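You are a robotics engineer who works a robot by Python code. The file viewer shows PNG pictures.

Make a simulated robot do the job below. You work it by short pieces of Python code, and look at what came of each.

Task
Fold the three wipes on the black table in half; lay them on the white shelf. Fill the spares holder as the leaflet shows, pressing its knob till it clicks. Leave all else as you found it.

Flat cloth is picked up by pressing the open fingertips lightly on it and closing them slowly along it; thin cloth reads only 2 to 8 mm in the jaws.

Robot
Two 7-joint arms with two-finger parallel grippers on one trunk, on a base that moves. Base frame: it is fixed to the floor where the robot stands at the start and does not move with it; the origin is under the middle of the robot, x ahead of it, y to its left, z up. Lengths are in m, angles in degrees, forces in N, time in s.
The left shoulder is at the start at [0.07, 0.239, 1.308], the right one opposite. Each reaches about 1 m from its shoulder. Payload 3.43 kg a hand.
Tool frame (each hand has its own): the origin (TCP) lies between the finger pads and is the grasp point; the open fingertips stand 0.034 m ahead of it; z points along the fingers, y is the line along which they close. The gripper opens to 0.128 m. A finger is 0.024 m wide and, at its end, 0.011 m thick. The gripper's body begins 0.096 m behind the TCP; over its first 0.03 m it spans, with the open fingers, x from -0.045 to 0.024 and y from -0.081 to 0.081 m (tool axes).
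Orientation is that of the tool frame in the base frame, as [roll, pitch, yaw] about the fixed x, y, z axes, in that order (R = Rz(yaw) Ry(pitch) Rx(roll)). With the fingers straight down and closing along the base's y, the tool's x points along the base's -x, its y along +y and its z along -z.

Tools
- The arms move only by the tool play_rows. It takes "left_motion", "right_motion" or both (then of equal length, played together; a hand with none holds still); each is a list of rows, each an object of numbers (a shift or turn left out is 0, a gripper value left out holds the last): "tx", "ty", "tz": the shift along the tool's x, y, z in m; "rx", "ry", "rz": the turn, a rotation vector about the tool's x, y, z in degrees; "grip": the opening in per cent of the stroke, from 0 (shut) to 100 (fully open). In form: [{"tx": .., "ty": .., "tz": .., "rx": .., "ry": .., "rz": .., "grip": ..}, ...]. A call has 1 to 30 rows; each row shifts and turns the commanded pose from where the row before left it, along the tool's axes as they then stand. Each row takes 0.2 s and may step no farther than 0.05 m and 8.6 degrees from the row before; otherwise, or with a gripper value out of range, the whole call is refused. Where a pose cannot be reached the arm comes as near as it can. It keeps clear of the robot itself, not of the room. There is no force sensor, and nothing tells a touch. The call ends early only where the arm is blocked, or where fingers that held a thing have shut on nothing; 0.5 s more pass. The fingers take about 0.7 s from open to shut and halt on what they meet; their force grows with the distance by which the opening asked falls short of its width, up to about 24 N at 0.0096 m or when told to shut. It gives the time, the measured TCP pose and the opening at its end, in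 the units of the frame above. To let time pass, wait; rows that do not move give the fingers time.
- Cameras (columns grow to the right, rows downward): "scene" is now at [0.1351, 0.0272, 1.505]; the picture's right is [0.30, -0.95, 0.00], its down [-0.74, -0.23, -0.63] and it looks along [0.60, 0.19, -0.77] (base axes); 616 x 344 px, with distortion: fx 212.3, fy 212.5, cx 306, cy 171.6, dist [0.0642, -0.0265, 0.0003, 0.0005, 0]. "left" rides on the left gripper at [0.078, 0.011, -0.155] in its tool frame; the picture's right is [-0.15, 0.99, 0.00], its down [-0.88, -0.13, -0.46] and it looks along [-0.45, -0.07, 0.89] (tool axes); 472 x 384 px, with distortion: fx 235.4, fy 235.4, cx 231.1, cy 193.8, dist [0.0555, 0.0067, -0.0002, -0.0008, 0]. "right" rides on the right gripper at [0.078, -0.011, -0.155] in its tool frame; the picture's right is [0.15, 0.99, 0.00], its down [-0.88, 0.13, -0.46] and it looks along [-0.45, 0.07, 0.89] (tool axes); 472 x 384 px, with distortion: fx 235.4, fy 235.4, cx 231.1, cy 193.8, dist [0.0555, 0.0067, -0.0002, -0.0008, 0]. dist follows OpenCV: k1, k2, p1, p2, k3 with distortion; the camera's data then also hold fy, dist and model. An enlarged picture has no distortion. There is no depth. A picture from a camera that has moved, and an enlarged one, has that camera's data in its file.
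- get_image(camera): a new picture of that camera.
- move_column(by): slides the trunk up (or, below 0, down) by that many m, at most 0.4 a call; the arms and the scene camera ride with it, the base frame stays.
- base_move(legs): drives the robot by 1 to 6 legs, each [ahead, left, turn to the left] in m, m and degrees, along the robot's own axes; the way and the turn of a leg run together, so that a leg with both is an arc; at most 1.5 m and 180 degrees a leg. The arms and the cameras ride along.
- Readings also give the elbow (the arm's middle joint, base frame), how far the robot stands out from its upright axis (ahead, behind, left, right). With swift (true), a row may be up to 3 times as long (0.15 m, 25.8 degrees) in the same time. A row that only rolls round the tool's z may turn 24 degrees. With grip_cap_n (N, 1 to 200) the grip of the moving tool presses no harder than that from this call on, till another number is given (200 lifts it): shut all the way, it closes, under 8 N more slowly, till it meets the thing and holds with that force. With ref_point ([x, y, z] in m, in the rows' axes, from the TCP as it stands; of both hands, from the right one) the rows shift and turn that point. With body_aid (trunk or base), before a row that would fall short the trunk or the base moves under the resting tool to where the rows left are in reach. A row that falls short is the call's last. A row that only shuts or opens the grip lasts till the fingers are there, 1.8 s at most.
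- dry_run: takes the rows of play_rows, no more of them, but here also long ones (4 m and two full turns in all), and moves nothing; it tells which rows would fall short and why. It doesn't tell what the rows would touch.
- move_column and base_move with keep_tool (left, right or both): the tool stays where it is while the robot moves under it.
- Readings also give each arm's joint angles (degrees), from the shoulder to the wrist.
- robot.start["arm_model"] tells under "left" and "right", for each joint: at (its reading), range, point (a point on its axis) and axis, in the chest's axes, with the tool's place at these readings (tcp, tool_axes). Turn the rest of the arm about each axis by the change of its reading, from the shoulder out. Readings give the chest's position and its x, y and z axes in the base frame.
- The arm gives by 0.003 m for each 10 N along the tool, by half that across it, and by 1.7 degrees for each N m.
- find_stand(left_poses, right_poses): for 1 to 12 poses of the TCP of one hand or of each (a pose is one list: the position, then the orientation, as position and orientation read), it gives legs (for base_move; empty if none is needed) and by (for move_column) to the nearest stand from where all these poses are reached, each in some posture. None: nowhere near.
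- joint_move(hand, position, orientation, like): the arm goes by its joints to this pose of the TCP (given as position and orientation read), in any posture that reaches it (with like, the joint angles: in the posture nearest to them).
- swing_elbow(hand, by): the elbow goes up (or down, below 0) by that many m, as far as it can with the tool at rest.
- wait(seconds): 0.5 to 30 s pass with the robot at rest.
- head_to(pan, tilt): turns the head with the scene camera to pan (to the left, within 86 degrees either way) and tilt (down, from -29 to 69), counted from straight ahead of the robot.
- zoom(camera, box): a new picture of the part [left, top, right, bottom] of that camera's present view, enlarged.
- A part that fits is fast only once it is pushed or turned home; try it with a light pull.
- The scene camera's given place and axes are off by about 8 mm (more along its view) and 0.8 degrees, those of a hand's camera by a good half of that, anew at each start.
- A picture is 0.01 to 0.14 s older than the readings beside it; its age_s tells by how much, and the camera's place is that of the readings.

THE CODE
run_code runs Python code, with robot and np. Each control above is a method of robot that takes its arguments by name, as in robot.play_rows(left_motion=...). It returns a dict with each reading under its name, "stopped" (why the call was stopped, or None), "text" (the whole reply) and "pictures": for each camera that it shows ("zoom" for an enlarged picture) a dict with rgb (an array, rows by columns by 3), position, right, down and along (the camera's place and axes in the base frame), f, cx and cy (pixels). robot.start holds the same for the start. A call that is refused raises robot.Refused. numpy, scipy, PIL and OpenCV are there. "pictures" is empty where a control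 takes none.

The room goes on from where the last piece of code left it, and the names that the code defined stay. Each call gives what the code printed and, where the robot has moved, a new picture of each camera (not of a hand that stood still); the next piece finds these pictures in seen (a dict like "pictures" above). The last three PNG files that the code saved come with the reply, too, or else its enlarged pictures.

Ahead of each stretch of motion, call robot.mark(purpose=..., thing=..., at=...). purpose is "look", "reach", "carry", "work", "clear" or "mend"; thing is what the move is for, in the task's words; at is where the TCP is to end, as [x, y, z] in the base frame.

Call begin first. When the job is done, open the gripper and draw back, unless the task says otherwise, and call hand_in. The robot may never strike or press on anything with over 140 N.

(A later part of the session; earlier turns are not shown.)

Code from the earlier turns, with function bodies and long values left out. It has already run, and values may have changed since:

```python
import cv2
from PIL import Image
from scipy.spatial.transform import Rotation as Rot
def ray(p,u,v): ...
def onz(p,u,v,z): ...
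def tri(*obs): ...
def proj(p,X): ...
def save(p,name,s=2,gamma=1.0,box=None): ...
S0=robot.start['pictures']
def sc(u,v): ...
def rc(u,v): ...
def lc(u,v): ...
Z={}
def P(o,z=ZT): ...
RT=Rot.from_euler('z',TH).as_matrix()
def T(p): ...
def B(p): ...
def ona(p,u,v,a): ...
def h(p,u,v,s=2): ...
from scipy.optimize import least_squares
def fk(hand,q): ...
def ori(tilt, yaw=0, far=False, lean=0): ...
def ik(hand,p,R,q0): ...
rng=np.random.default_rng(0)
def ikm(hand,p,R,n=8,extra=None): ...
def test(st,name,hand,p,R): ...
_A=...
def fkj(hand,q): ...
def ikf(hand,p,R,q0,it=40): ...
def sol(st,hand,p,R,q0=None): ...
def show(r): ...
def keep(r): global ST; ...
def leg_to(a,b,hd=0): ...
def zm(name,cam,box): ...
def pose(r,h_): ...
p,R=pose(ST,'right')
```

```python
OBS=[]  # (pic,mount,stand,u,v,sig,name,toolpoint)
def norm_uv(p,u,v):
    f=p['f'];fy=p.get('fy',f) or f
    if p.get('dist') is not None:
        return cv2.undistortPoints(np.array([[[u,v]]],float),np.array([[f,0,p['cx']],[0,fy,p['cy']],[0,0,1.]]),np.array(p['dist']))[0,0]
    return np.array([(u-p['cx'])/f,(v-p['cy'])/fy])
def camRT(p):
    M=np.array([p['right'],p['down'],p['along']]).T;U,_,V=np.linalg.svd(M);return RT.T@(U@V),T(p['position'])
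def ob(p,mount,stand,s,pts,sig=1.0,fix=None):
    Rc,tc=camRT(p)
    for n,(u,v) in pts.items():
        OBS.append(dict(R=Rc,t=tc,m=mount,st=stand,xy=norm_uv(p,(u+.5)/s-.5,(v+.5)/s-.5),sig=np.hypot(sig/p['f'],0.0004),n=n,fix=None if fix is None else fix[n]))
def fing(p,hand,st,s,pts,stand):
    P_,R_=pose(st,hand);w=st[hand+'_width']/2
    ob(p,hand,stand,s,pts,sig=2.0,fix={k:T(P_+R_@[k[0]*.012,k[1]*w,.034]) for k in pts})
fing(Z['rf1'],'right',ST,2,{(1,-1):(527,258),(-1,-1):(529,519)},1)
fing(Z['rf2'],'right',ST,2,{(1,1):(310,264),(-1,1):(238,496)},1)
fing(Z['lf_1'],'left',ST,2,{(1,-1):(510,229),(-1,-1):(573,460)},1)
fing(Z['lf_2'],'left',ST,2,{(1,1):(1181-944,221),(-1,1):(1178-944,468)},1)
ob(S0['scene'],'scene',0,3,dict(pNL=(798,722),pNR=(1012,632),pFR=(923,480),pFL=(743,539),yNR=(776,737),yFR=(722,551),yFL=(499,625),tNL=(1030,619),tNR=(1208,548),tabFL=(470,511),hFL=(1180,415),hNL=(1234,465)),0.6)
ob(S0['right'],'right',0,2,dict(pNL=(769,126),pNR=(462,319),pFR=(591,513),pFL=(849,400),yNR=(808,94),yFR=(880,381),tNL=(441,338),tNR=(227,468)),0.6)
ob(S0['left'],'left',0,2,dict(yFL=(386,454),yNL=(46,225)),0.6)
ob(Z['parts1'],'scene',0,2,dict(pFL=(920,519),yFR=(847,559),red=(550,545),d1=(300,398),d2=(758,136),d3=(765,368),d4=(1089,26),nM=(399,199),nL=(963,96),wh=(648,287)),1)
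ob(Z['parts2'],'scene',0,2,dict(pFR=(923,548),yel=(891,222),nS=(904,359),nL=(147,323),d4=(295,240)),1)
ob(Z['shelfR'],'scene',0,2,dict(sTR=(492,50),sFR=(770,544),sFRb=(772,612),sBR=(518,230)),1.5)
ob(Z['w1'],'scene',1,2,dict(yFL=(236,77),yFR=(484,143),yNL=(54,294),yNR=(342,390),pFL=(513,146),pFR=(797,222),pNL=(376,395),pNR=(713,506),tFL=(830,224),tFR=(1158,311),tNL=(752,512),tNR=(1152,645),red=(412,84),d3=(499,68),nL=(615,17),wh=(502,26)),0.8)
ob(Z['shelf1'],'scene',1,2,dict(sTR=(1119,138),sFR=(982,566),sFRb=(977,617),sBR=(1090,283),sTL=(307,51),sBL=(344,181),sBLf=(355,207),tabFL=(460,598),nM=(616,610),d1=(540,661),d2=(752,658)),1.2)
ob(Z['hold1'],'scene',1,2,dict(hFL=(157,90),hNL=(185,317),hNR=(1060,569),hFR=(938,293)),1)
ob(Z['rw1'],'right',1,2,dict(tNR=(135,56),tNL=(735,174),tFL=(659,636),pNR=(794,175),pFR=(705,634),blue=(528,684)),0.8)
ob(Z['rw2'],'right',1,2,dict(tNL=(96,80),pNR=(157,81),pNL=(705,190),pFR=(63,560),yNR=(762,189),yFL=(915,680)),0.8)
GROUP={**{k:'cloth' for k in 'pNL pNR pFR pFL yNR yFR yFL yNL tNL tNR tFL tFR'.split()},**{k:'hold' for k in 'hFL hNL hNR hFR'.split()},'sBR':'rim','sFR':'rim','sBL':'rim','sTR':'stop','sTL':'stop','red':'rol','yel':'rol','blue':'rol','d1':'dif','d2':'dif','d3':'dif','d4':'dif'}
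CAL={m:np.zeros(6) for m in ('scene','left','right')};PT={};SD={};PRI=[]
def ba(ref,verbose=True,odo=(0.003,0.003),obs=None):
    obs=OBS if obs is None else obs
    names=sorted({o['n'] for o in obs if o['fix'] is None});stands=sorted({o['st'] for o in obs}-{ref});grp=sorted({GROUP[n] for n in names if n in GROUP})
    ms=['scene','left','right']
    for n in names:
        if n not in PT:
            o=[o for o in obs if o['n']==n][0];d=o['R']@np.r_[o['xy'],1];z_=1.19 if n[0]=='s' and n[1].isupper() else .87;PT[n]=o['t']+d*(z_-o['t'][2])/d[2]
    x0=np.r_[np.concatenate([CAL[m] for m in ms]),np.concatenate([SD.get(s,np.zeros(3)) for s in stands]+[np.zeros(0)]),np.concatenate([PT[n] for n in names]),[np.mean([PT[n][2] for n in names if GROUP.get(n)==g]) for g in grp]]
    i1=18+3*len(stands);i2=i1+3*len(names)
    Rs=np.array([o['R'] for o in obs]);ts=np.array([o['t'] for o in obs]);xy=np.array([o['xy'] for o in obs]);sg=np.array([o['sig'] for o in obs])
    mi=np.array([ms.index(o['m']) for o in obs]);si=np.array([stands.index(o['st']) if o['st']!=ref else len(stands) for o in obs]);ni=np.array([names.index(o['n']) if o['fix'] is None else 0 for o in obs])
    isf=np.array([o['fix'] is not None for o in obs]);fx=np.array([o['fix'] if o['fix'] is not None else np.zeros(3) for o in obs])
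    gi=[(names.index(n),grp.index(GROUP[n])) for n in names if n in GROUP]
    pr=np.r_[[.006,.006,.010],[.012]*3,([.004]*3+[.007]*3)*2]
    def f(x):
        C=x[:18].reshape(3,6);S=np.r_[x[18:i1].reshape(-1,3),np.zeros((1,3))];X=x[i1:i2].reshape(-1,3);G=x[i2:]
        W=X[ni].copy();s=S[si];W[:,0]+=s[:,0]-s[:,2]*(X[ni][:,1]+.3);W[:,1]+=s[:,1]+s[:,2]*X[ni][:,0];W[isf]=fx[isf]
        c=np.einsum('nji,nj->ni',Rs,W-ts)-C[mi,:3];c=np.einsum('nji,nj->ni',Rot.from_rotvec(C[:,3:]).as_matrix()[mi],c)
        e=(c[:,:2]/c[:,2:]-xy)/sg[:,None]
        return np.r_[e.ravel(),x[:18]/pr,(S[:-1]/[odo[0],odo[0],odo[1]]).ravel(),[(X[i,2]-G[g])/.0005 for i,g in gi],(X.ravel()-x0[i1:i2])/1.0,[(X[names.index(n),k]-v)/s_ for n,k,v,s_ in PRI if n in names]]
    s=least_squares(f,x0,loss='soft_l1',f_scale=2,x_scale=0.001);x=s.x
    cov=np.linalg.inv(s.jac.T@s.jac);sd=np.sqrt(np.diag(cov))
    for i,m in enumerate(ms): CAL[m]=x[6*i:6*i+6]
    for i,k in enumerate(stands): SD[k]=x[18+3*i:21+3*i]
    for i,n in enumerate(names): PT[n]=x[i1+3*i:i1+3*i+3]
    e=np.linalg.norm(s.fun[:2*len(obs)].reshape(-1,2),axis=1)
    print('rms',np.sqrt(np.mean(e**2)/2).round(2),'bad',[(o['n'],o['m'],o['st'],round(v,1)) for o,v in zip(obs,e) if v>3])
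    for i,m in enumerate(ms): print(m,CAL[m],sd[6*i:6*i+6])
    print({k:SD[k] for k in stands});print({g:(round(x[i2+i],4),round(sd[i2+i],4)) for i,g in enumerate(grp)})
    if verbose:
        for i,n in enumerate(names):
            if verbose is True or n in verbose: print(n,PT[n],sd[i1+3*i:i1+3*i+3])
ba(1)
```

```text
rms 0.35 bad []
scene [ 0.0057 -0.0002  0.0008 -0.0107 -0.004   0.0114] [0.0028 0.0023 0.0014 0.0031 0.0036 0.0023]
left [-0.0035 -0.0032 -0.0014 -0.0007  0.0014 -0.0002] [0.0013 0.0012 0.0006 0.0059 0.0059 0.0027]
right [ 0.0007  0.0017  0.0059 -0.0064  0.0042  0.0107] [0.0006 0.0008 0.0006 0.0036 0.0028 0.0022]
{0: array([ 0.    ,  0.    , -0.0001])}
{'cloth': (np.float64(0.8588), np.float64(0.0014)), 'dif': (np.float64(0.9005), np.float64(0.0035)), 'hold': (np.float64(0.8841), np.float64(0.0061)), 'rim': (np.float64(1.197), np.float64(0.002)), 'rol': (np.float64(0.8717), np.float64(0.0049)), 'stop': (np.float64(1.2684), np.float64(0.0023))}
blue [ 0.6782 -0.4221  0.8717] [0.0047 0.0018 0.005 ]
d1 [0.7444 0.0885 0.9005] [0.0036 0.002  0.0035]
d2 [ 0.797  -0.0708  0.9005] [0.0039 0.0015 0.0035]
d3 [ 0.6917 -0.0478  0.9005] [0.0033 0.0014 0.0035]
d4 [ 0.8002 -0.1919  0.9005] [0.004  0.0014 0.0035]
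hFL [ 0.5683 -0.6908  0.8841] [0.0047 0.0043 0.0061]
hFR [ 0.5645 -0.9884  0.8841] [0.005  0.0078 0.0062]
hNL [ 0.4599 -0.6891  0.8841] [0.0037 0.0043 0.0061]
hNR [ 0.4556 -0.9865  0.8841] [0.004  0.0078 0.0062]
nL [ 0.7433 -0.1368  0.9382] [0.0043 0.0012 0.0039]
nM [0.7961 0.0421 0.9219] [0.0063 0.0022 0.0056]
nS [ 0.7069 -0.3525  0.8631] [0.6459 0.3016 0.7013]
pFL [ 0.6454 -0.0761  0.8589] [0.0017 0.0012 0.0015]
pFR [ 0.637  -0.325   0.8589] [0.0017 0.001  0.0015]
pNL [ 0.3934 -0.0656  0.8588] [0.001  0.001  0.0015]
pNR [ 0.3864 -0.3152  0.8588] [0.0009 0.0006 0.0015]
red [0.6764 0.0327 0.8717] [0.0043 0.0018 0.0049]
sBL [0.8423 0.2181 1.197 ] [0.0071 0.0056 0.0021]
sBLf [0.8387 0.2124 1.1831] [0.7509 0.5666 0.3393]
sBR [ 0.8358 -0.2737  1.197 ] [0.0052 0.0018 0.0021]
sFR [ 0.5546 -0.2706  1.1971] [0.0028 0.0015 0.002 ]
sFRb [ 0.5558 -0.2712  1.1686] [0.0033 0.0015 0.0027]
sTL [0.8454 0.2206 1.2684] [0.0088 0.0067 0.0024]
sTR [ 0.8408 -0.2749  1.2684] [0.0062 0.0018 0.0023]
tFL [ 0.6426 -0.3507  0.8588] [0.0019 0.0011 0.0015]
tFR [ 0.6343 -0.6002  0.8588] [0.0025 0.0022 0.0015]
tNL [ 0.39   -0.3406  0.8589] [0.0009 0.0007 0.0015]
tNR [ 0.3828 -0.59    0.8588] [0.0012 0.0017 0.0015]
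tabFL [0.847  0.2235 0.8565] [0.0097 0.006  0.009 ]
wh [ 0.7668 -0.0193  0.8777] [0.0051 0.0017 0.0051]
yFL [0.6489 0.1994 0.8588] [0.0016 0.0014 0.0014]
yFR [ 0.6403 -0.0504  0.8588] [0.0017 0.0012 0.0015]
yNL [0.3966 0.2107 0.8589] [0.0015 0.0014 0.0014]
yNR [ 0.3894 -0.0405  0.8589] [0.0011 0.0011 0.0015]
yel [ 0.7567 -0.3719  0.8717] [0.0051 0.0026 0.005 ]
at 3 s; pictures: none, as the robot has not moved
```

```python
def cam(p,m):
    Rc,tc=camRT(p);return Rc@Rot.from_rotvec(CAL[m][3:]).as_matrix(),tc+Rc@CAL[m][:3]
def cray(p,m,u,v,s=1):
    Rc,tc=cam(p,m);d=Rc@np.r_[norm_uv(p,(u+.5)/s-.5,(v+.5)/s-.5),1];return tc,d/np.linalg.norm(d)
def cz(p,m,u,v,z,s=1):
    o,d=cray(p,m,u,v,s);return o+d*(z-o[2])/d[2]
def ctri(*obs):
    A=np.zeros((3,3));b=np.zeros(3);rs=[]
    for a in obs:
        o,d=cray(*a);M=np.eye(3)-np.outer(d,d);A+=M;b+=M@o;rs.append((o,M))
    X=np.linalg.solve(A,b);return X,np.array([np.linalg.norm(M@(X-o)) for o,M in rs])
def cproj(p,m,X):
    Rc,tc=cam(p,m);c=(np.atleast_2d(X)-tc)@Rc;f=p['f'];fy=p.get('fy',f) or f
    xy=c[:,:2]/c[:,2:]
    if p.get('dist') is not None:
        k1,k2,p1,p2,k3=p['dist'];x,y=xy.T;r2=x*x+y*y;g=1+k1*r2+k2*r2**2
        xy=np.c_[x*g+2*p1*x*y+p2*(r2+2*x*x),y*g+p1*(r2+2*y*y)+2*p2*x*y]
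    return xy*[f,fy]+[p['cx'],p['cy']]
def ortho(p,m,z,a0,a1,b0,b1,res=0.001,grid=0.05,gamma=0.75):
    aa=np.arange(a1,a0,-res);bb=np.arange(b1,b0,-res);A_,B_=np.meshgrid(aa,bb,indexing='ij')
    uv=cproj(p,m,np.c_[A_.ravel(),B_.ravel(),np.full(A_.size,z)]).reshape(*A_.shape,2).astype(np.float32)
    im=cv2.remap(p['rgb'],uv[...,0],uv[...,1],cv2.INTER_CUBIC);im=(255*(im/255.)**gamma).astype(np.uint8)
    if grid:
        for a in np.arange(np.ceil(a0/grid)*grid,a1,grid):
            y=int(round((a1-a)/res));im[max(0,min(y,im.shape[0]-1)),::4]=255;cv2.putText(im,'%.2f'%a,(0,y-2),0,.4,(255,255,0),1)
        for b in np.arange(np.ceil(b0/grid)*grid,b1,grid):
            x=int(round((b1-b)/res));im[::4,max(0,min(x,im.shape[1]-1))]=255;cv2.putText(im,'%.2f'%b,(x+2,10),0,.4,(255,255,0),1)
    return im,aa,bb
im,aa,bb=ortho(Z['w1'],'scene',.859,.35,.72,-.65,.25,0.0007);Image.fromarray(im).save('a.png')
im,aa,bb=ortho(Z['w1'],'scene',.859,.35,.72,-.65,.25,0.001,grid=0,gamma=1)
hsv=cv2.cvtColor(im,cv2.COLOR_RGB2HSV)
for n,(h0,h1) in dict(teal=(75,100),pink=(165,180),yel=(18,30)).items():
    m=(hsv[...,0]>=h0)&(hsv[...,0]<=h1)&(hsv[...,1]>50)&(hsv[...,2]>55)
    m=cv2.morphologyEx(m.astype(np.uint8),cv2.MORPH_OPEN,np.ones((3,3)))>0
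    print(n,[(a,round(bb[np.where(m[np.argmin(abs(aa-a))])[0][[0,-1]]].mean(),4),round(np.ptp(bb[np.where(m[np.argmin(abs(aa-a))])[0][[0,-1]]]),3)) for a in (.41,.43,.46,.5,.54,.58,.6,.62)])

def tpose(st,h_):
    p,R=pose(st,h_);return T(p),RT.T@R
def interp(p0,R0,g0,keys,step=0.045,ang=8.2):
    # keys: (p,R,grip,n or None) -> list of (p,R,g)
    out=[]
    for k in keys:
        p1=p0 if k[0] is None else np.array(k[0],float);R1=R0 if k[1] is None else k[1];g1=g0 if k[2] is None else k[2]
        rv=Rot.from_matrix(R0.T@R1).as_rotvec()
        n=k[3] if len(k)>3 and k[3] else max(1,int(np.ceil(max(np.linalg.norm(p1-p0)/step,np.degrees(np.linalg.norm(rv))/ang)-1e-9)))
        for i in range(1,n+1): out.append((p0+(p1-p0)*i/n,R0@Rot.from_rotvec(rv*i/n).as_matrix(),g0+(g1-g0)*i/n))
        p0,R0,g0=p1,R1,g1
    return out
def torows(p0,R0,seq):
    rows=[]
    for p,R,g in seq:
        t=R0.T@(p-p0);rv=np.degrees(Rot.from_matrix(R0.T@R).as_rotvec())
        rows.append(dict(tx=float(t[0]),ty=float(t[1]),tz=float(t[2]),rx=float(rv[0]),ry=float(rv[1]),rz=float(rv[2]),grip=float(np.clip(g,0,100))));p0,R0=p,R
    return rows
CMD={h_:(*tpose(ST,h_),100.) for h_ in ('left','right')}
def boxd(p,lo,hi): return np.linalg.norm(np.maximum(0,np.maximum(np.array(lo)-p,p-np.array(hi))))
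SH=([.553,-.275,1.166],[.86,.222,1.198])
def clear(seq):
    best=(9,)
    for i,(p,R,g) in enumerate(seq):
        for n,(c,r_) in dict(wrist=([0,0,-.236],.058),neck=([0,0,-.17],.05),cam=([.078,0,-.16],.03),b1=([-.01,.06,-.125],.04),b2=([-.01,-.06,-.125],.04)).items():
            d=boxd(p+R@c,*SH)-r_
            if d<best[0]: best=(round(d,3),n,i)
    return best
Rf=ori(30,-2.3,True);Rn=ori(20,-2.3)
p0,R0,g0=CMD['right']
Rm=ori(15,-90)
seqR=interp(p0,R0,g0,[([.50,-.46,1.04],Rot.from_euler('y',-15,degrees=True).as_matrix()@ori(0,-91),70,11),([.595,-.475,.935],Rf,40,12)])
print(clear(seqR),len(seqR))
d=robot.dry_run(right_motion=torows(p0,R0,seqR));print(d)
```

```text
teal [(0.41, np.float64(-0.4655), np.float64(0.247)), (0.43, np.float64(-0.467), np.float64(0.246)), (0.46, np.float64(-0.4695), np.float64(0.249)), (0.5, np.float64(-0.4735), np.float64(0.253)), (0.54, np.float64(-0.476), np.float64(0.25)), (0.58, np.float64(-0.476), np.float64(0.246)), (0.6, np.float64(-0.4755), np.float64(0.245)), (0.62, np.float64(-0.475), np.float64(0.246))]
pink [(0.41, np.float64(-0.1905), np.float64(0.249)), (0.43, np.float64(-0.1915), np.float64(0.249)), (0.46, np.float64(-0.1935), np.float64(0.249)), (0.5, np.float64(-0.197), np.float64(0.254)), (0.54, np.float64(-0.2), np.float64(0.252)), (0.58, np.float64(-0.201), np.float64(0.248)), (0.6, np.float64(-0.201), np.float64(0.246)), (0.62, np.float64(-0.1995), np.float64(0.247))]
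yel [(0.41, np.float64(0.0855), np.float64(0.249)), (0.43, np.float64(0.084), np.float64(0.248)), (0.46, np.float64(0.082), np.float64(0.25)), (0.5, np.float64(0.0785), np.float64(0.255)), (0.54, np.float64(0.0755), np.float64(0.255)), (0.58, np.float64(0.1), np.float64(0.3)), (0.6, np.float64(0.097), np.float64(0.292)), (0.62, np.float64(0.1005), np.float64(0.299))]
(np.float64(0.047), 'b1', 2) 23
{'stopped': None, 'text': 'every row is in reach', 'every row is in reach': '', 'pictures': {}}
at 3 s; pictures: scene, a.png
```

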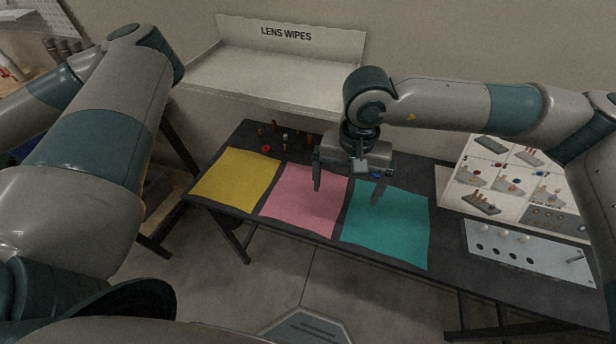

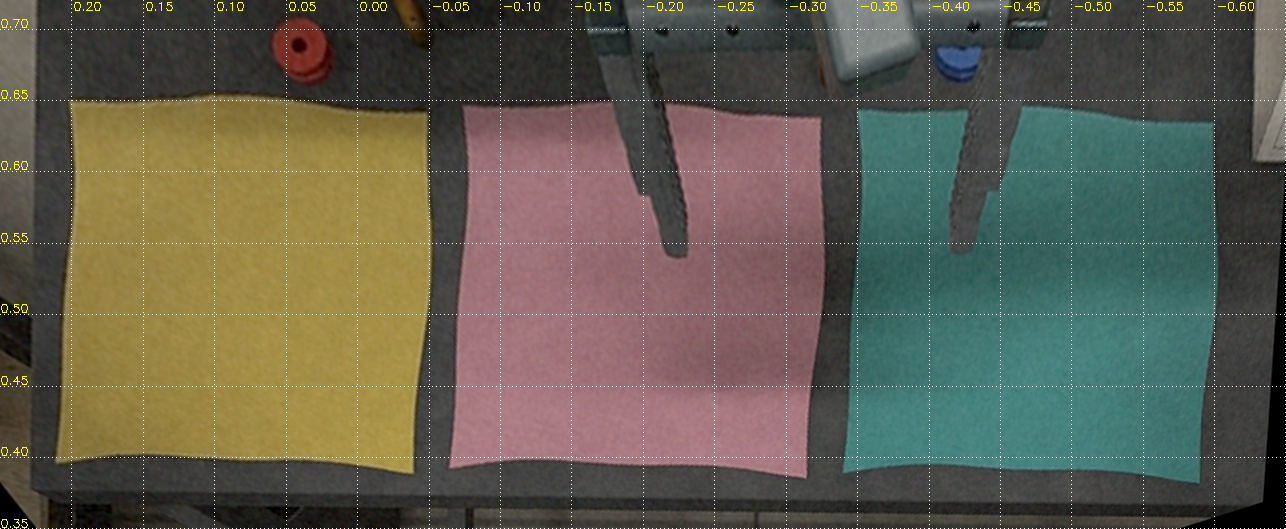

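```python
def play(L=None,R=None,quiet=False,**kw):
    args={};n=max(len(L or []),len(R or []));sq={}
    for h_,s in (('left',L),('right',R)):
        if s:
            s=list(s)+[s[-1]]*(n-len(s));sq[h_]=s;args[h_+'_motion']=torows(CMD[h_][0],CMD[h_][1],s)
    r=keep(robot.play_rows(**args,**kw))
    for h_,s in sq.items():
        p,Rm=tpose(r,h_);e=p-s[-1][0];er=np.degrees(Rot.from_matrix(Rm@s[-1][1].T).as_rotvec())
        print(h_,'at',p,'err mm',(e*1000).round(1),'deg',er.round(2),'w',r[h_+'_width'],'q',r[h_+'_joint angles'],'elb',T(r[h_+'_elbow']).round(2))
        CMD[h_]=s[-1] if (r['stopped'] is None and np.linalg.norm(e)<0.012) else (p,Rm,s[-1][2])
    print('t',r['time'],'stopped',r['stopped'],'chest z',r['chest position'][2])
    if r['stopped']: print(r['text'])
    return r
def seq(h_,keys,**kw): return interp(*CMD[h_],keys,**kw)
def dry(L=None,R=None):
    args={};n=max(len(L or []),len(R or []))
    for h_,s in (('left',L),('right',R)):
        if s: args[h_+'_motion']=torows(CMD[h_][0],CMD[h_][1],list(s)+[s[-1]]*(n-len(s)))
    print('dry:',robot.dry_run(**args)['text'])
def mark(purpose,thing,p): robot.mark(purpose=purpose,thing=thing,at=[round(float(v),4) for v in B(p)])
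mark('reach','teal wipe',[.605,-.475,.895])
r=play(R=seqR);print(r['text'])
```

```text
right at [ 0.5945 -0.4766  0.9349] err mm [-0.5 -1.6 -0.1] deg [0.  0.1 0.1] w 0.0512 q [54.0, 33.3, -72.0, 118.0, -147.6, 94.1, 76.5] elb [ 0.38 -0.79  1.1 ]
t 8.3 stopped None chest z 1.3077
time: 8.3
left_position: [-0.0682, 0.371, 1.0116]
left_orientation: [-180.0, -0.1, -136.7]
left_width: 0.1279
left_joint angles: [92.5, 22.8, 100.9, 118.6, 93.8, 78.6, 38.4]
left_elbow: [0.261, 0.363, 1.318]
right_position: [0.7603, 0.0503, 0.9349]
right_orientation: [-180.0, -29.9, 40.3]
right_width: 0.0512
right_joint angles: [54.0, 33.3, -72.0, 118.0, -147.6, 94.1, 76.5]
right_elbow: [0.813, -0.331, 1.096]
right joints allow a turn about the tool's z of: [120.0, -300.0]
trunk travel left (down, up): [-0.788, 0.152]
robot x, y, heading: [0.2273, -0.2605, 43.2]
stands out: [0.63, 0.3, 0.75, 0.52]
chest position: [0.2317, -0.26, 1.3077]
chest axes: [[0.7289, 0.6846, -0.0036], [-0.6847, 0.7289, -0.001], [0.002, 0.0032, 1.0]]
head pan, tilt: [17.3, 50.6]
at 8 s; pictures: scene, right
```

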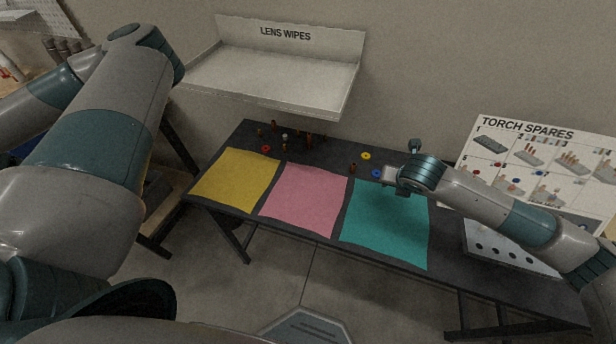

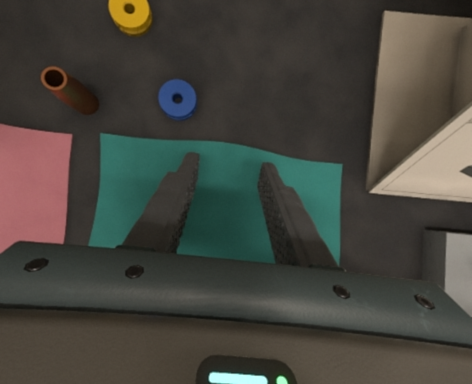

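```python
S2=dict(seen);ST2=ST
save(zm('lfA','scene',[455,110,545,170]),'a.png',2,0.8)
save(zm('lfB','scene',[525,120,616,185]),'b.png',2,0.8)
save(zm('lfC','scene',[520,160,616,225]),'c.png',2,0.8)
```

```text
at 8 s; pictures: a.png, b.png, c.png
```

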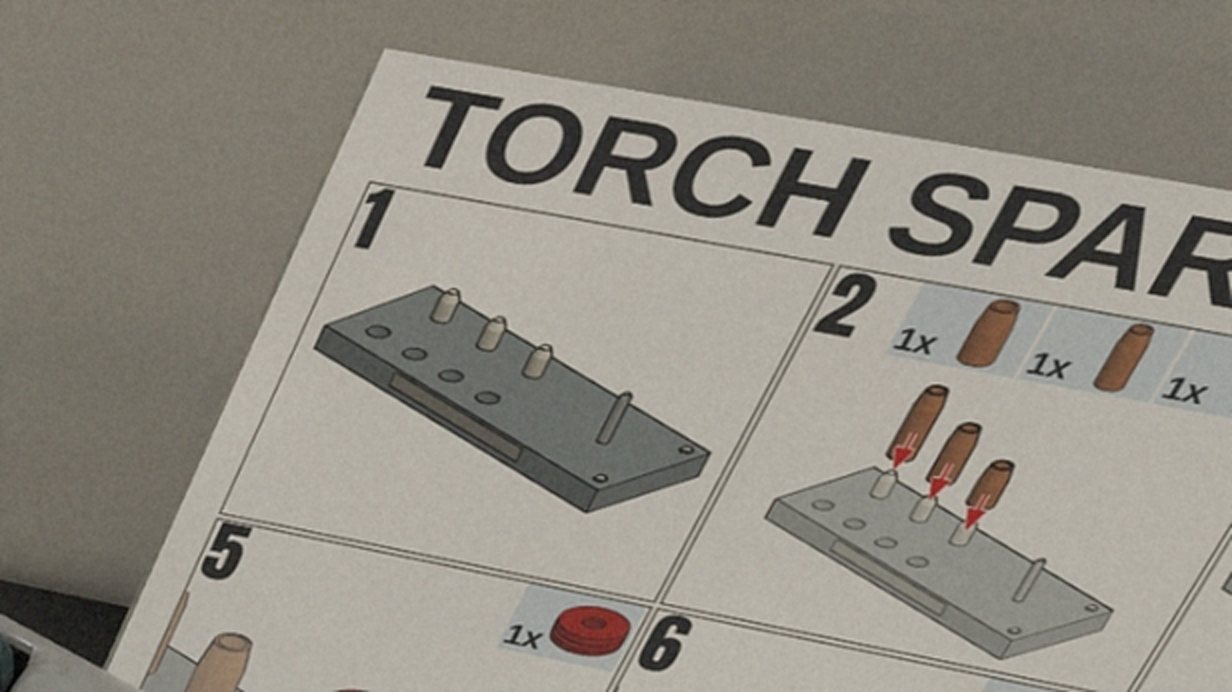

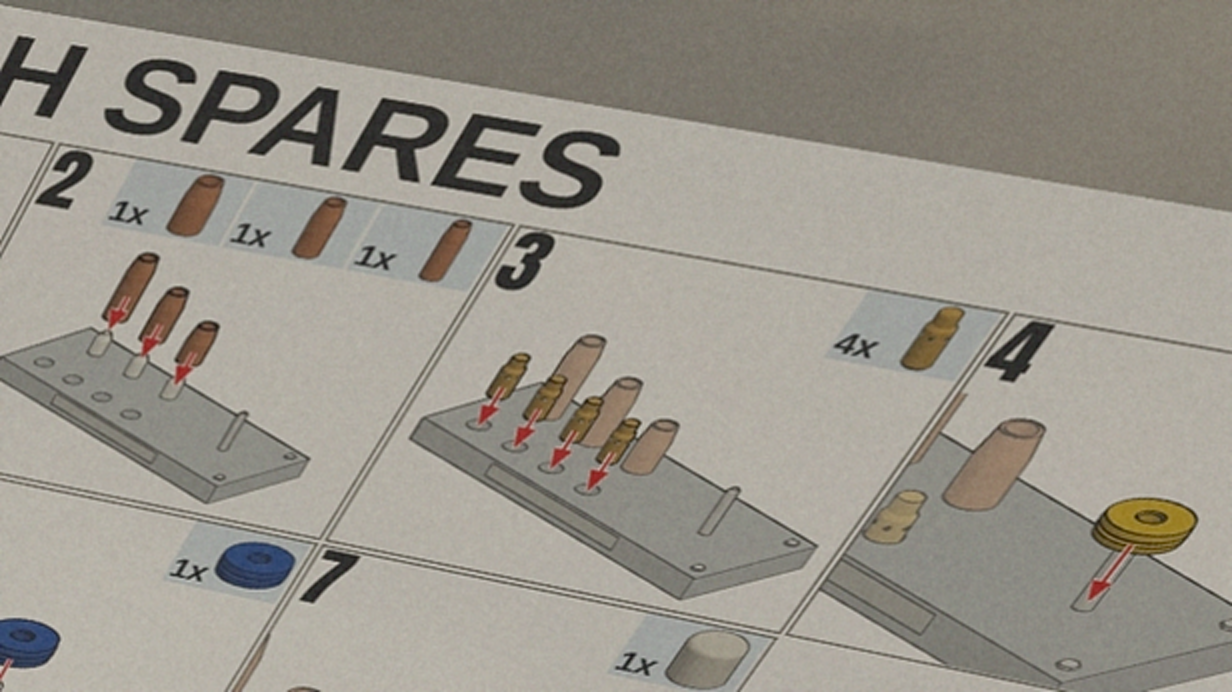

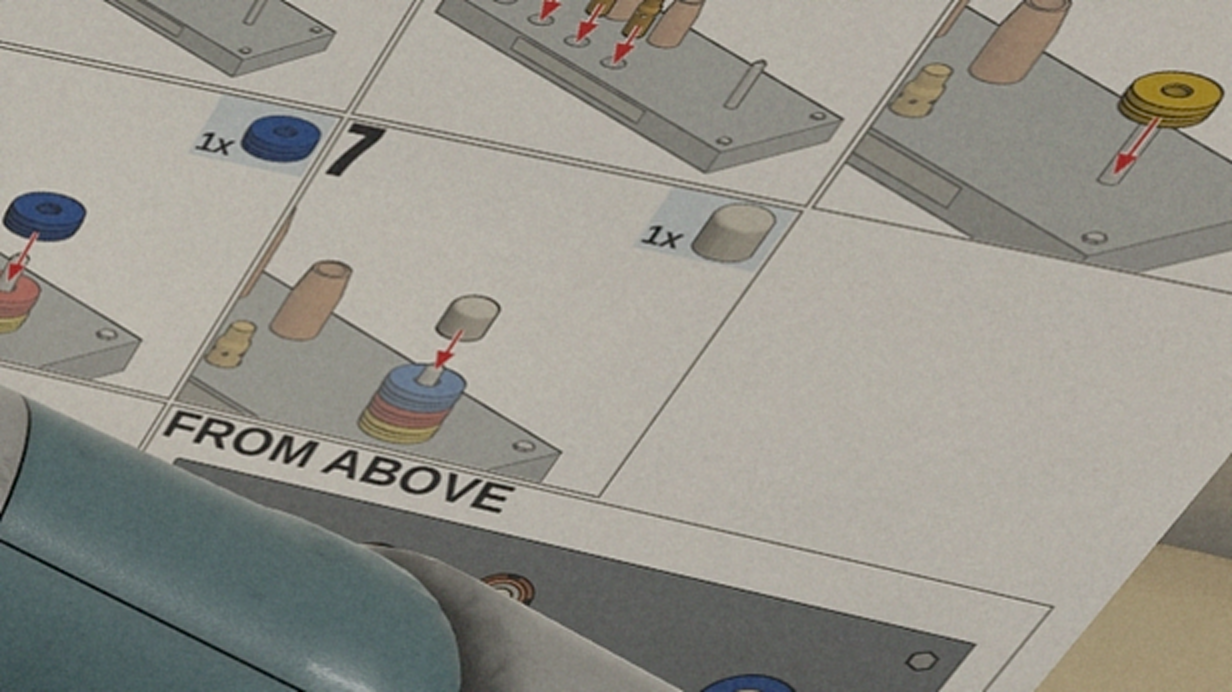

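```python
save(zm('pa2','scene',[245,112,335,162]),'a.png',2,0.6)
save(zm('r2a','right',[30,0,230,165]),'b.png',2,0.6)
save(zm('r2b','right',[170,110,400,260]),'c.png',2,0.6)
zm('pb2','scene',[320,135,410,190]);
```

```text
at 8 s; pictures: a.png, b.png, c.png
```

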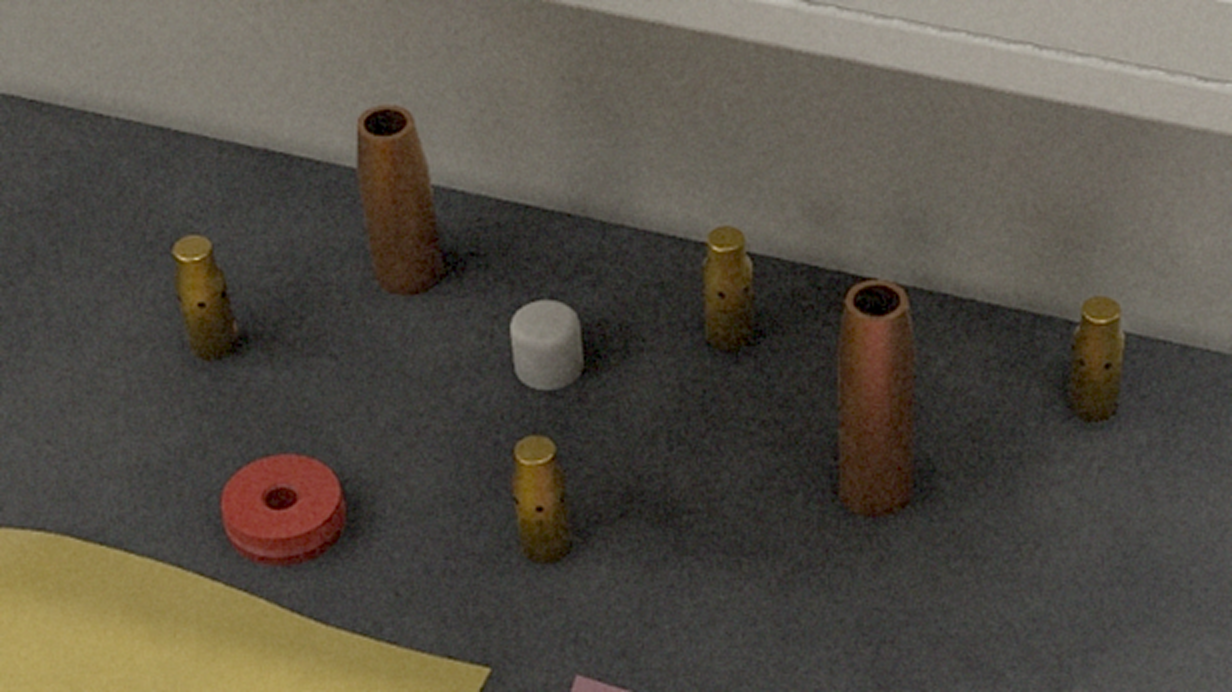

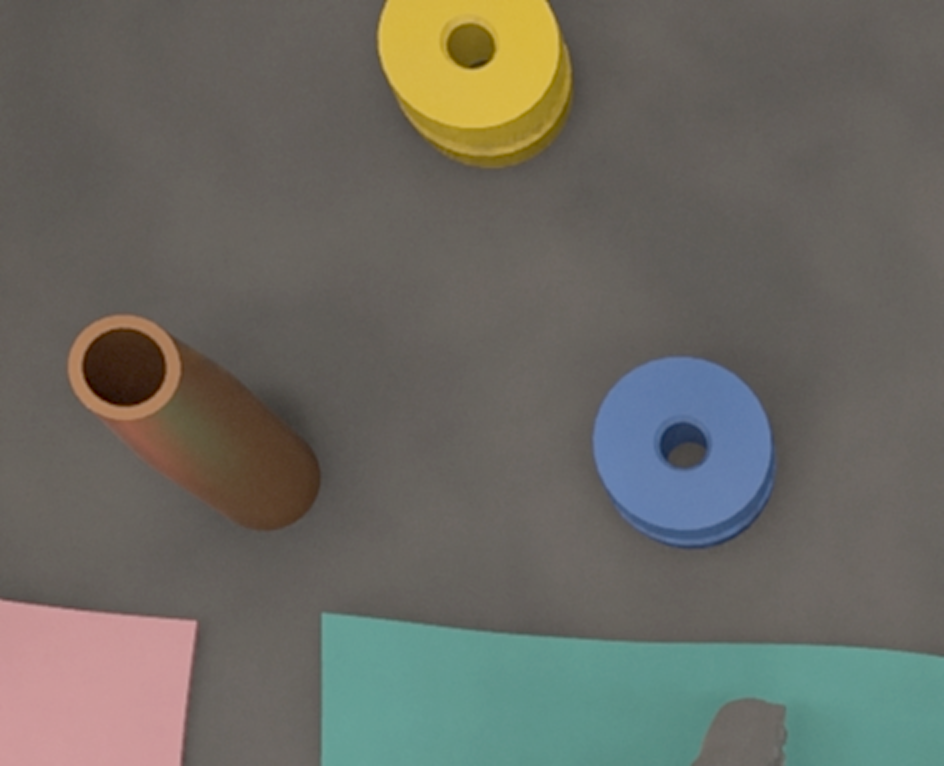

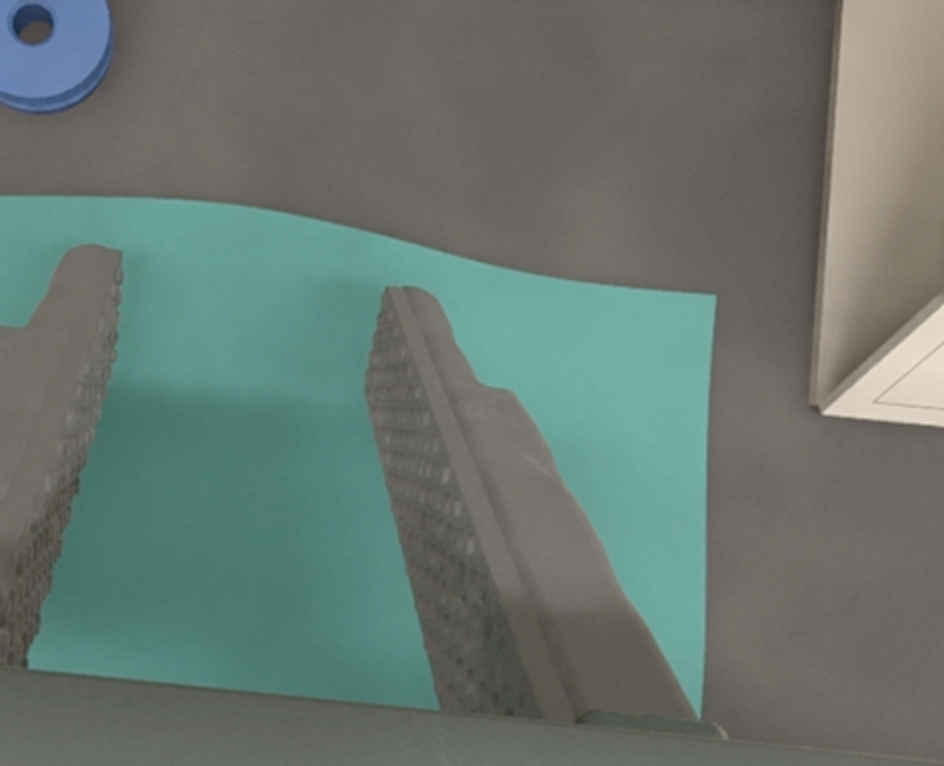

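```python
ob(Z['pa2'],'scene',1,2,dict(d1=(193,249),nM=(385,122),wh=(545,321),d2=(726,238),nL=(877,298),d4=(1101,309),d3=(535,449),red=(280,497),yFR=(491,669),pFL=(576,676)),1)
ob(Z['r2a'],'right',1,2,dict(yel=(468,42),nS=(125,366),blue=(683,443),pFR=(197,621),tFL=(322,612)),0.8)
ob(Z['r2b'],'right',1,2,dict(tFR=(716,295)),0.8)
fing(Z['r2b'],'right',ST2,2,{(1,-1):(122,250),(1,1):(387,286)},1)
ba(1,verbose=['blue','yel','nS','nL','nM','tFL','tFR','sFR','sBR'])
print(cz(Z['r2b'],'right',822,414,.858,2), cz(Z['lf1'],'scene',143,468,.858,2))
save(Z['pb2'],'a.png',2,0.6)
# can the left arm go on in its present posture?
Ln=np.array([.40,-.467,.94])
sq=seq('left',[([.30,.05,1.05],None,None),(Ln,Rn,40)],step=0.2,ang=30)
dry(L=sq)
print(sol([-.005,-.346,1.308,.7],'left',Ln,Rn))
```

```text
rms 0.41 bad []
scene [ 0.007  -0.0008  0.0004 -0.0112 -0.0049  0.0118] [0.0022 0.0019 0.0012 0.0023 0.0025 0.0018]
left [-0.0039 -0.0031 -0.0014 -0.0004  0.003   0.    ] [0.0013 0.0012 0.0006 0.0058 0.0057 0.0027]
right [ 0.001   0.001   0.0059 -0.0094  0.0024  0.0102] [0.0004 0.0005 0.0006 0.0018 0.0014 0.0018]
{0: array([-0.0007, -0.0008, -0.0001])}
{'cloth': (np.float64(0.858), np.float64(0.0009)), 'dif': (np.float64(0.8987), np.float64(0.002)), 'hold': (np.float64(0.8816), np.float64(0.006)), 'rim': (np.float64(1.1966), np.float64(0.002)), 'rol': (np.float64(0.8688), np.float64(0.0014)), 'stop': (np.float64(1.2681), np.float64(0.0023))}
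blue [ 0.6828 -0.4236  0.8687] [0.0007 0.0004 0.0015]
nL [ 0.7473 -0.1368  0.9358] [0.0023 0.0009 0.0023]
nM [0.7999 0.0431 0.9195] [0.0031 0.0017 0.0029]
nS [ 0.6713 -0.3355  0.9025] [0.0006 0.0007 0.0011]
sBR [ 0.8382 -0.2742  1.1965] [0.0045 0.0015 0.002 ]
sFR [ 0.5564 -0.2713  1.1966] [0.0025 0.0014 0.002 ]
tFL [ 0.6433 -0.3508  0.8582] [0.0005 0.0005 0.001 ]
tFR [ 0.6356 -0.6012  0.858 ] [0.0006 0.0007 0.001 ]
yel [ 0.7612 -0.3731  0.8688] [0.0011 0.0006 0.0014]
[ 0.6072 -0.6316  0.858 ] [ 0.6087 -0.6296  0.858 ]
dry: left hand would fall short: row 2, 3, 4, 5 (row 2: joint 4 at its end (1 is at the shoulder); short by 0.062 m and 0.0 degrees; another posture of the arm reaches the last pose; with body_aid the robot looks for a place from which the rows are in reach)
(array([  85.6569,   -6.8545, -111.4735,  116.2693, -120.232 ,   84.5714,
        -53.8264]), np.float64(2.7336071744532854e-13), np.float64(16.14548862437661), array([ 0.4779, -0.184 ,  1.2665]))
at 8 s; pictures: scene, a.png
```

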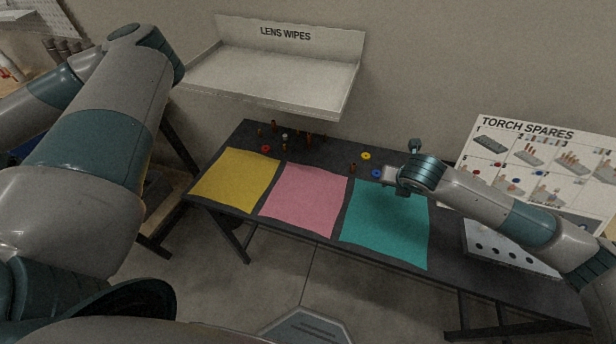

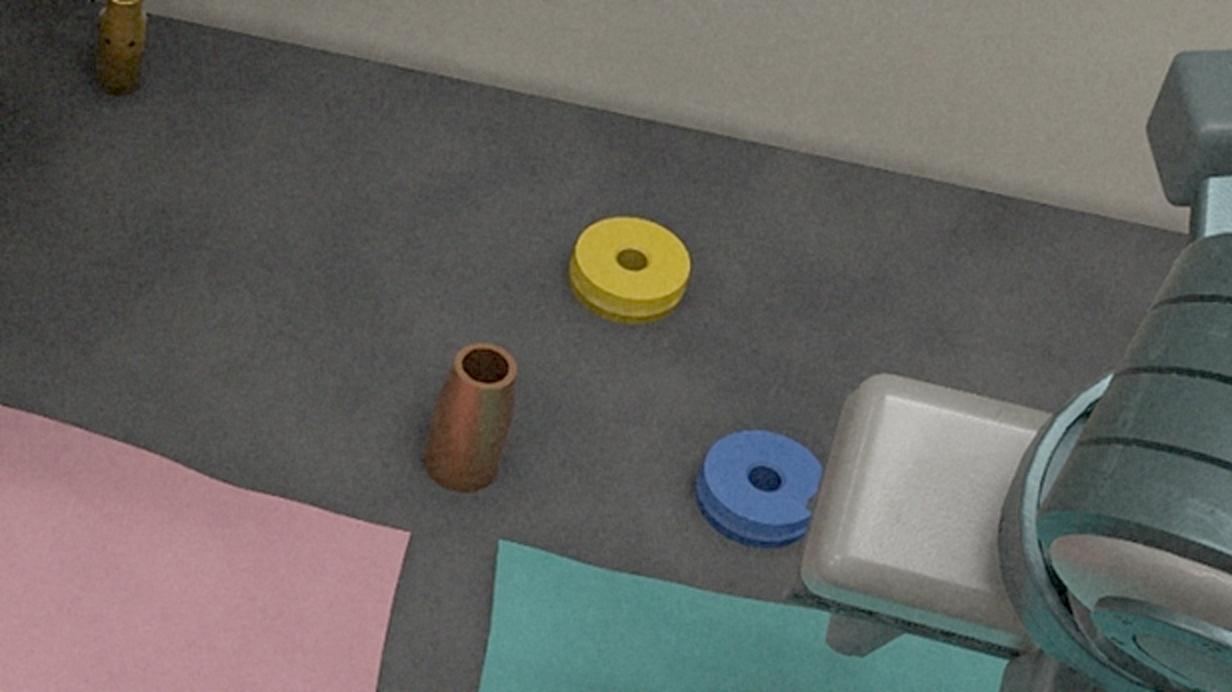

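```python
ob(Z['pb2'],'scene',1,2,dict(yel=(632,258),nS=(485,365),blue=(764,477),pFR=(410,533),tFL=(500,541)),1)
def jm(h_,p,R,like):
    r=keep(robot.joint_move(hand=h_,position=B(p).tolist(),orientation=Rot.from_matrix(RT@R).as_euler('xyz',degrees=True).tolist(),like=[float(v) for v in like]))
    show(r);pm,Rm=tpose(r,h_)
    CMD[h_]=(np.array(p,float),R,CMD[h_][2]) if np.linalg.norm(pm-p)<0.004 else (pm,Rm,CMD[h_][2]);return r
tp=np.array([.35,-.36,1.0])
s_=sol([-.005,-.346,1.308,.7],'left',tp,Rn);print(s_)
mark('reach','teal wipe',[.42,-.467,.895])
try:
    r=jm('left',tp,Rn,s_[0])
except robot.Refused as e: print('refused',e)
```

```text
(array([  95.1384,    1.2556, -112.5013,  139.2852, -117.6008,   86.2364,
        -41.0592]), np.float64(3.447170978769293e-13), np.float64(4.714759913366436), array([ 0.4856, -0.1235,  1.3365]))
refused it found no way there; nothing moved
at 8 s; pictures: scene
```

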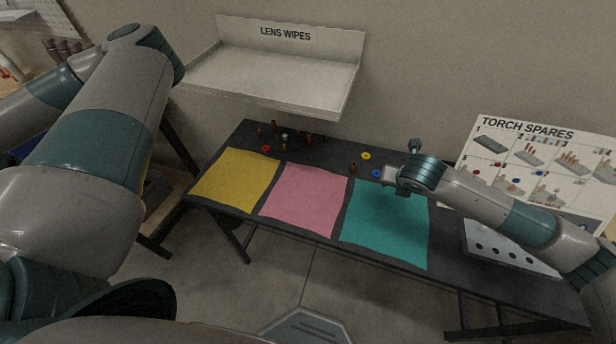

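```python
def chest(st): return T(st['chest position']),RT.T@np.array(st['chest axes']).T
cp,cR=chest(ST);print(cp,cR)
def fkb(hand,Q):
    Pn,Ax,at,tcp,TA,rg=_A[hand];n=len(Q);R=np.tile(np.eye(3),(n,1,1));t=np.zeros((n,3));pts=np.zeros((n,7,3));d=np.radians(Q-at)
    for i in range(7):
        pts[:,i]=R@Pn[i]+t;K=np.cross(np.eye(3),Ax[i]);Ri=np.eye(3)+np.sin(d[:,i])[:,None,None]*K+(1-np.cos(d[:,i]))[:,None,None]*(K@K)
        t=t+np.einsum('nij,nj->ni',R,Pn[i]-Ri@Pn[i]);R=R@Ri
    return (R@tcp+t)@cR.T+cp,cR@R@TA,pts@cR.T+cp
q0=np.array(ST['left_joint angles']);print(fkb('left',q0[None])[0],tpose(ST,'left')[0])
def bdist(Pp,lo,hi): return np.linalg.norm(np.maximum(0,np.maximum(np.array(lo)-Pp,Pp-np.array(hi))),axis=-1)
BOX=[([.37,-1.1,0],[.9,.24,.86]),([.553,-.275,.86],[.9,.225,1.27]),([.84,-2,0],[1,2,2]),([-.2,.62,0],[1,2,1.3]),([-.2,-.48,0],[.13,-.21,1.62]),([.44,-.9,.9],[.7,-.40,1.2])]
def viol(Q):
    x,R,pts=fkb('left',Q)
    sp=[(x,.075),(x-.125*R[:,:,2],.10),(pts[:,5],.06),((pts[:,5]+pts[:,3])/2,.06),(pts[:,3],.08)]
    return np.concatenate([np.maximum(0,r_+.025-bdist(c,*b)) for c,r_ in sp for b in BOX]),x
def segv(qa,qb,n=14):
    Q=qa+(qb-qa)*np.linspace(0,1,n)[:,None];v,x=viol(Q);d=x[-1]-x[0];s=np.clip((x-x[0])@d/(d@d+1e-9),0,1)
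    dev=np.linalg.norm(x-x[0]-s[:,None]*d,axis=1);sink=min(x[0,2],x[-1,2])-x[:,2]
    return np.r_[v,np.maximum(0,dev-.16),np.maximum(0,sink-.03)],x
rg=_A['left'][5]
Ln=np.array([.405,-.467,.95])
qa=sol([-.005,-.346,1.308,.7],'left',Ln,Rn,q0=[70,5,-100,115,-135,90,-60])[0];print(qa)
qb=qa.copy();qb[4]+=180;qb[5]*=-1;qb[6]+=180
Le=np.array([.40,-.25,.99]);qa=sol([-.005,-.346,1.308,.7],'left',Le,Rn,q0=[70,5,-100,115,-135,90,-60])[0];print(qa)
qb=qa.copy();qb[4]+=180;qb[5]*=-1;qb[6]+=180
BOX.pop()
res=[]
for nm,qe in (('A',qa),('B',qb)):
  for nv in (1,2):
    for k in range(8):
        V0=np.concatenate([q0+(qe-q0)*(i+1)/(nv+1)+np.r_[rng.uniform(-100,0),rng.normal(0,25,6)] for i in range(nv)])
        lo=np.tile(rg[:,0]+8,nv);hi=np.tile(rg[:,1]-8,nv)
        def f(V):
            W=[q0,*V.reshape(nv,7),qe];o=[]
            for i in range(nv+1):
                v,x=segv(W[i],W[i+1]);o+=[v*30,np.diff(x,axis=0).ravel()*1.5,(W[i+1]-W[i])/300]
            return np.concatenate(o)
        s=least_squares(f,np.clip(V0,lo+1,hi-1),bounds=(lo,hi),max_nfev=25,x_scale=10)
        W=[q0,*s.x.reshape(nv,7),qe];res.append((s.cost,nm,nv,max(segv(W[i],W[i+1])[0].max() for i in range(nv+1)),W))
res.sort(key=lambda r:r[0])
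for c,nm,nv,v,W in res[:14]: print(round(c,2),nm,nv,round(v,3),[w.round(0) for w in W[1:-1]],fkb('left',np.array(W[1:-1]))[0].round(2).tolist())
```

```text
[-0.0048 -0.3482  1.3077] [[ 0.9999 -0.0124  0.0036]
 [ 0.0123  1.      0.001 ]
 [-0.0036 -0.001   1.    ]]
[[0.1973 0.3178 1.0138]] [0.2004 0.3196 1.0116]
[  87.0843   -6.5941 -110.8463  116.31   -118.872    84.1052  -54.3853]
[  87.8579   25.6445 -110.0077  143.7888 -125.8319   88.7194  -60.9597]
0.26 A 2 0.005 [array([ 85.,  25.,  36., 136.,  27., 107.,   5.]), array([ 82.,  43., -40., 136., -44., 105., -28.])] [[0.11, 0.07, 1.32], [0.3, -0.16, 1.27]]
0.26 A 2 0.005 [array([ 85.,  25.,  36., 136.,  27., 107.,   5.]), array([ 82.,  43., -40., 136., -44., 105., -28.])] [[0.11, 0.07, 1.32], [0.3, -0.16, 1.27]]
0.26 A 2 0.005 [array([ 85.,  25.,  36., 136.,  27., 107.,   5.]), array([ 82.,  43., -40., 136., -44., 105., -28.])] [[0.11, 0.07, 1.32], [0.3, -0.16, 1.27]]
0.26 A 2 0.005 [array([ 85.,  25.,  36., 136.,  27., 107.,   5.]), array([ 82.,  43., -40., 136., -44., 105., -28.])] [[0.11, 0.07, 1.32], [0.3, -0.16, 1.27]]
0.26 A 2 0.005 [array([ 85.,  25.,  36., 136.,  27., 107.,   5.]), array([ 82.,  43., -40., 136., -44., 105., -28.])] [[0.11, 0.07, 1.32], [0.3, -0.16, 1.27]]
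0.26 A 2 0.005 [array([ 85.,  25.,  36., 136.,  27., 107.,   5.]), array([ 82.,  43., -40., 136., -44., 105., -28.])] [[0.11, 0.07, 1.32], [0.3, -0.16, 1.27]]
0.27 A 2 0.005 [array([ 70.,  22.,  39., 132.,  23.,  90.,   5.]), array([ 68.,  45., -34., 134., -46.,  93., -28.])] [[0.08, 0.08, 1.37], [0.3, -0.2, 1.26]]
0.27 A 2 0.005 [array([ 70.,  21.,  41., 130.,  24.,  90.,   5.]), array([ 68.,  45., -31., 135., -45.,  93., -28.])] [[0.08, 0.09, 1.37], [0.3, -0.2, 1.27]]
0.3 B 2 0.005 [array([ 64.,  15.,  28., 136.,  73.,  39.,  65.]), array([ 68.,  44., -34., 136.,  66., -19.,  92.])] [[0.14, 0.2, 1.57], [0.44, -0.29, 1.53]]
0.3 B 2 0.005 [array([ 61.,  12.,  30., 134.,  74.,  38.,  65.]), array([ 62.,  43., -29., 136.,  67., -20.,  92.])] [[0.18, 0.22, 1.56], [0.45, -0.27, 1.52]]
0.3 B 2 0.005 [array([ 63.,  13.,  33., 136.,  75.,  39.,  65.]), array([ 63.,  42., -27., 136.,  66., -18.,  92.])] [[0.15, 0.23, 1.54], [0.44, -0.26, 1.55]]
0.3 B 2 0.005 [array([ 62.,  13.,  32., 132.,  74.,  36.,  65.]), array([ 63.,  43., -27., 136.,  67., -21.,  92.])] [[0.19, 0.24, 1.56], [0.45, -0.26, 1.54]]
0.3 B 2 0.005 [array([ 61.,  15.,  25., 127.,  64.,  51.,  65.]), array([ 61.,  44., -37., 136.,  56.,  -7.,  92.])] [[0.21, 0.22, 1.55], [0.45, -0.28, 1.5]]
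0.33 B 2 0.005 [array([ 51.,  11.,  12., 130.,  50.,  75.,  65.]), array([ 46.,  46., -57., 131.,  32.,  23.,  92.])] [[0.22, 0.13, 1.45], [0.43, -0.31, 1.33]]
at 8 s; pictures: none, as the robot has not moved
```

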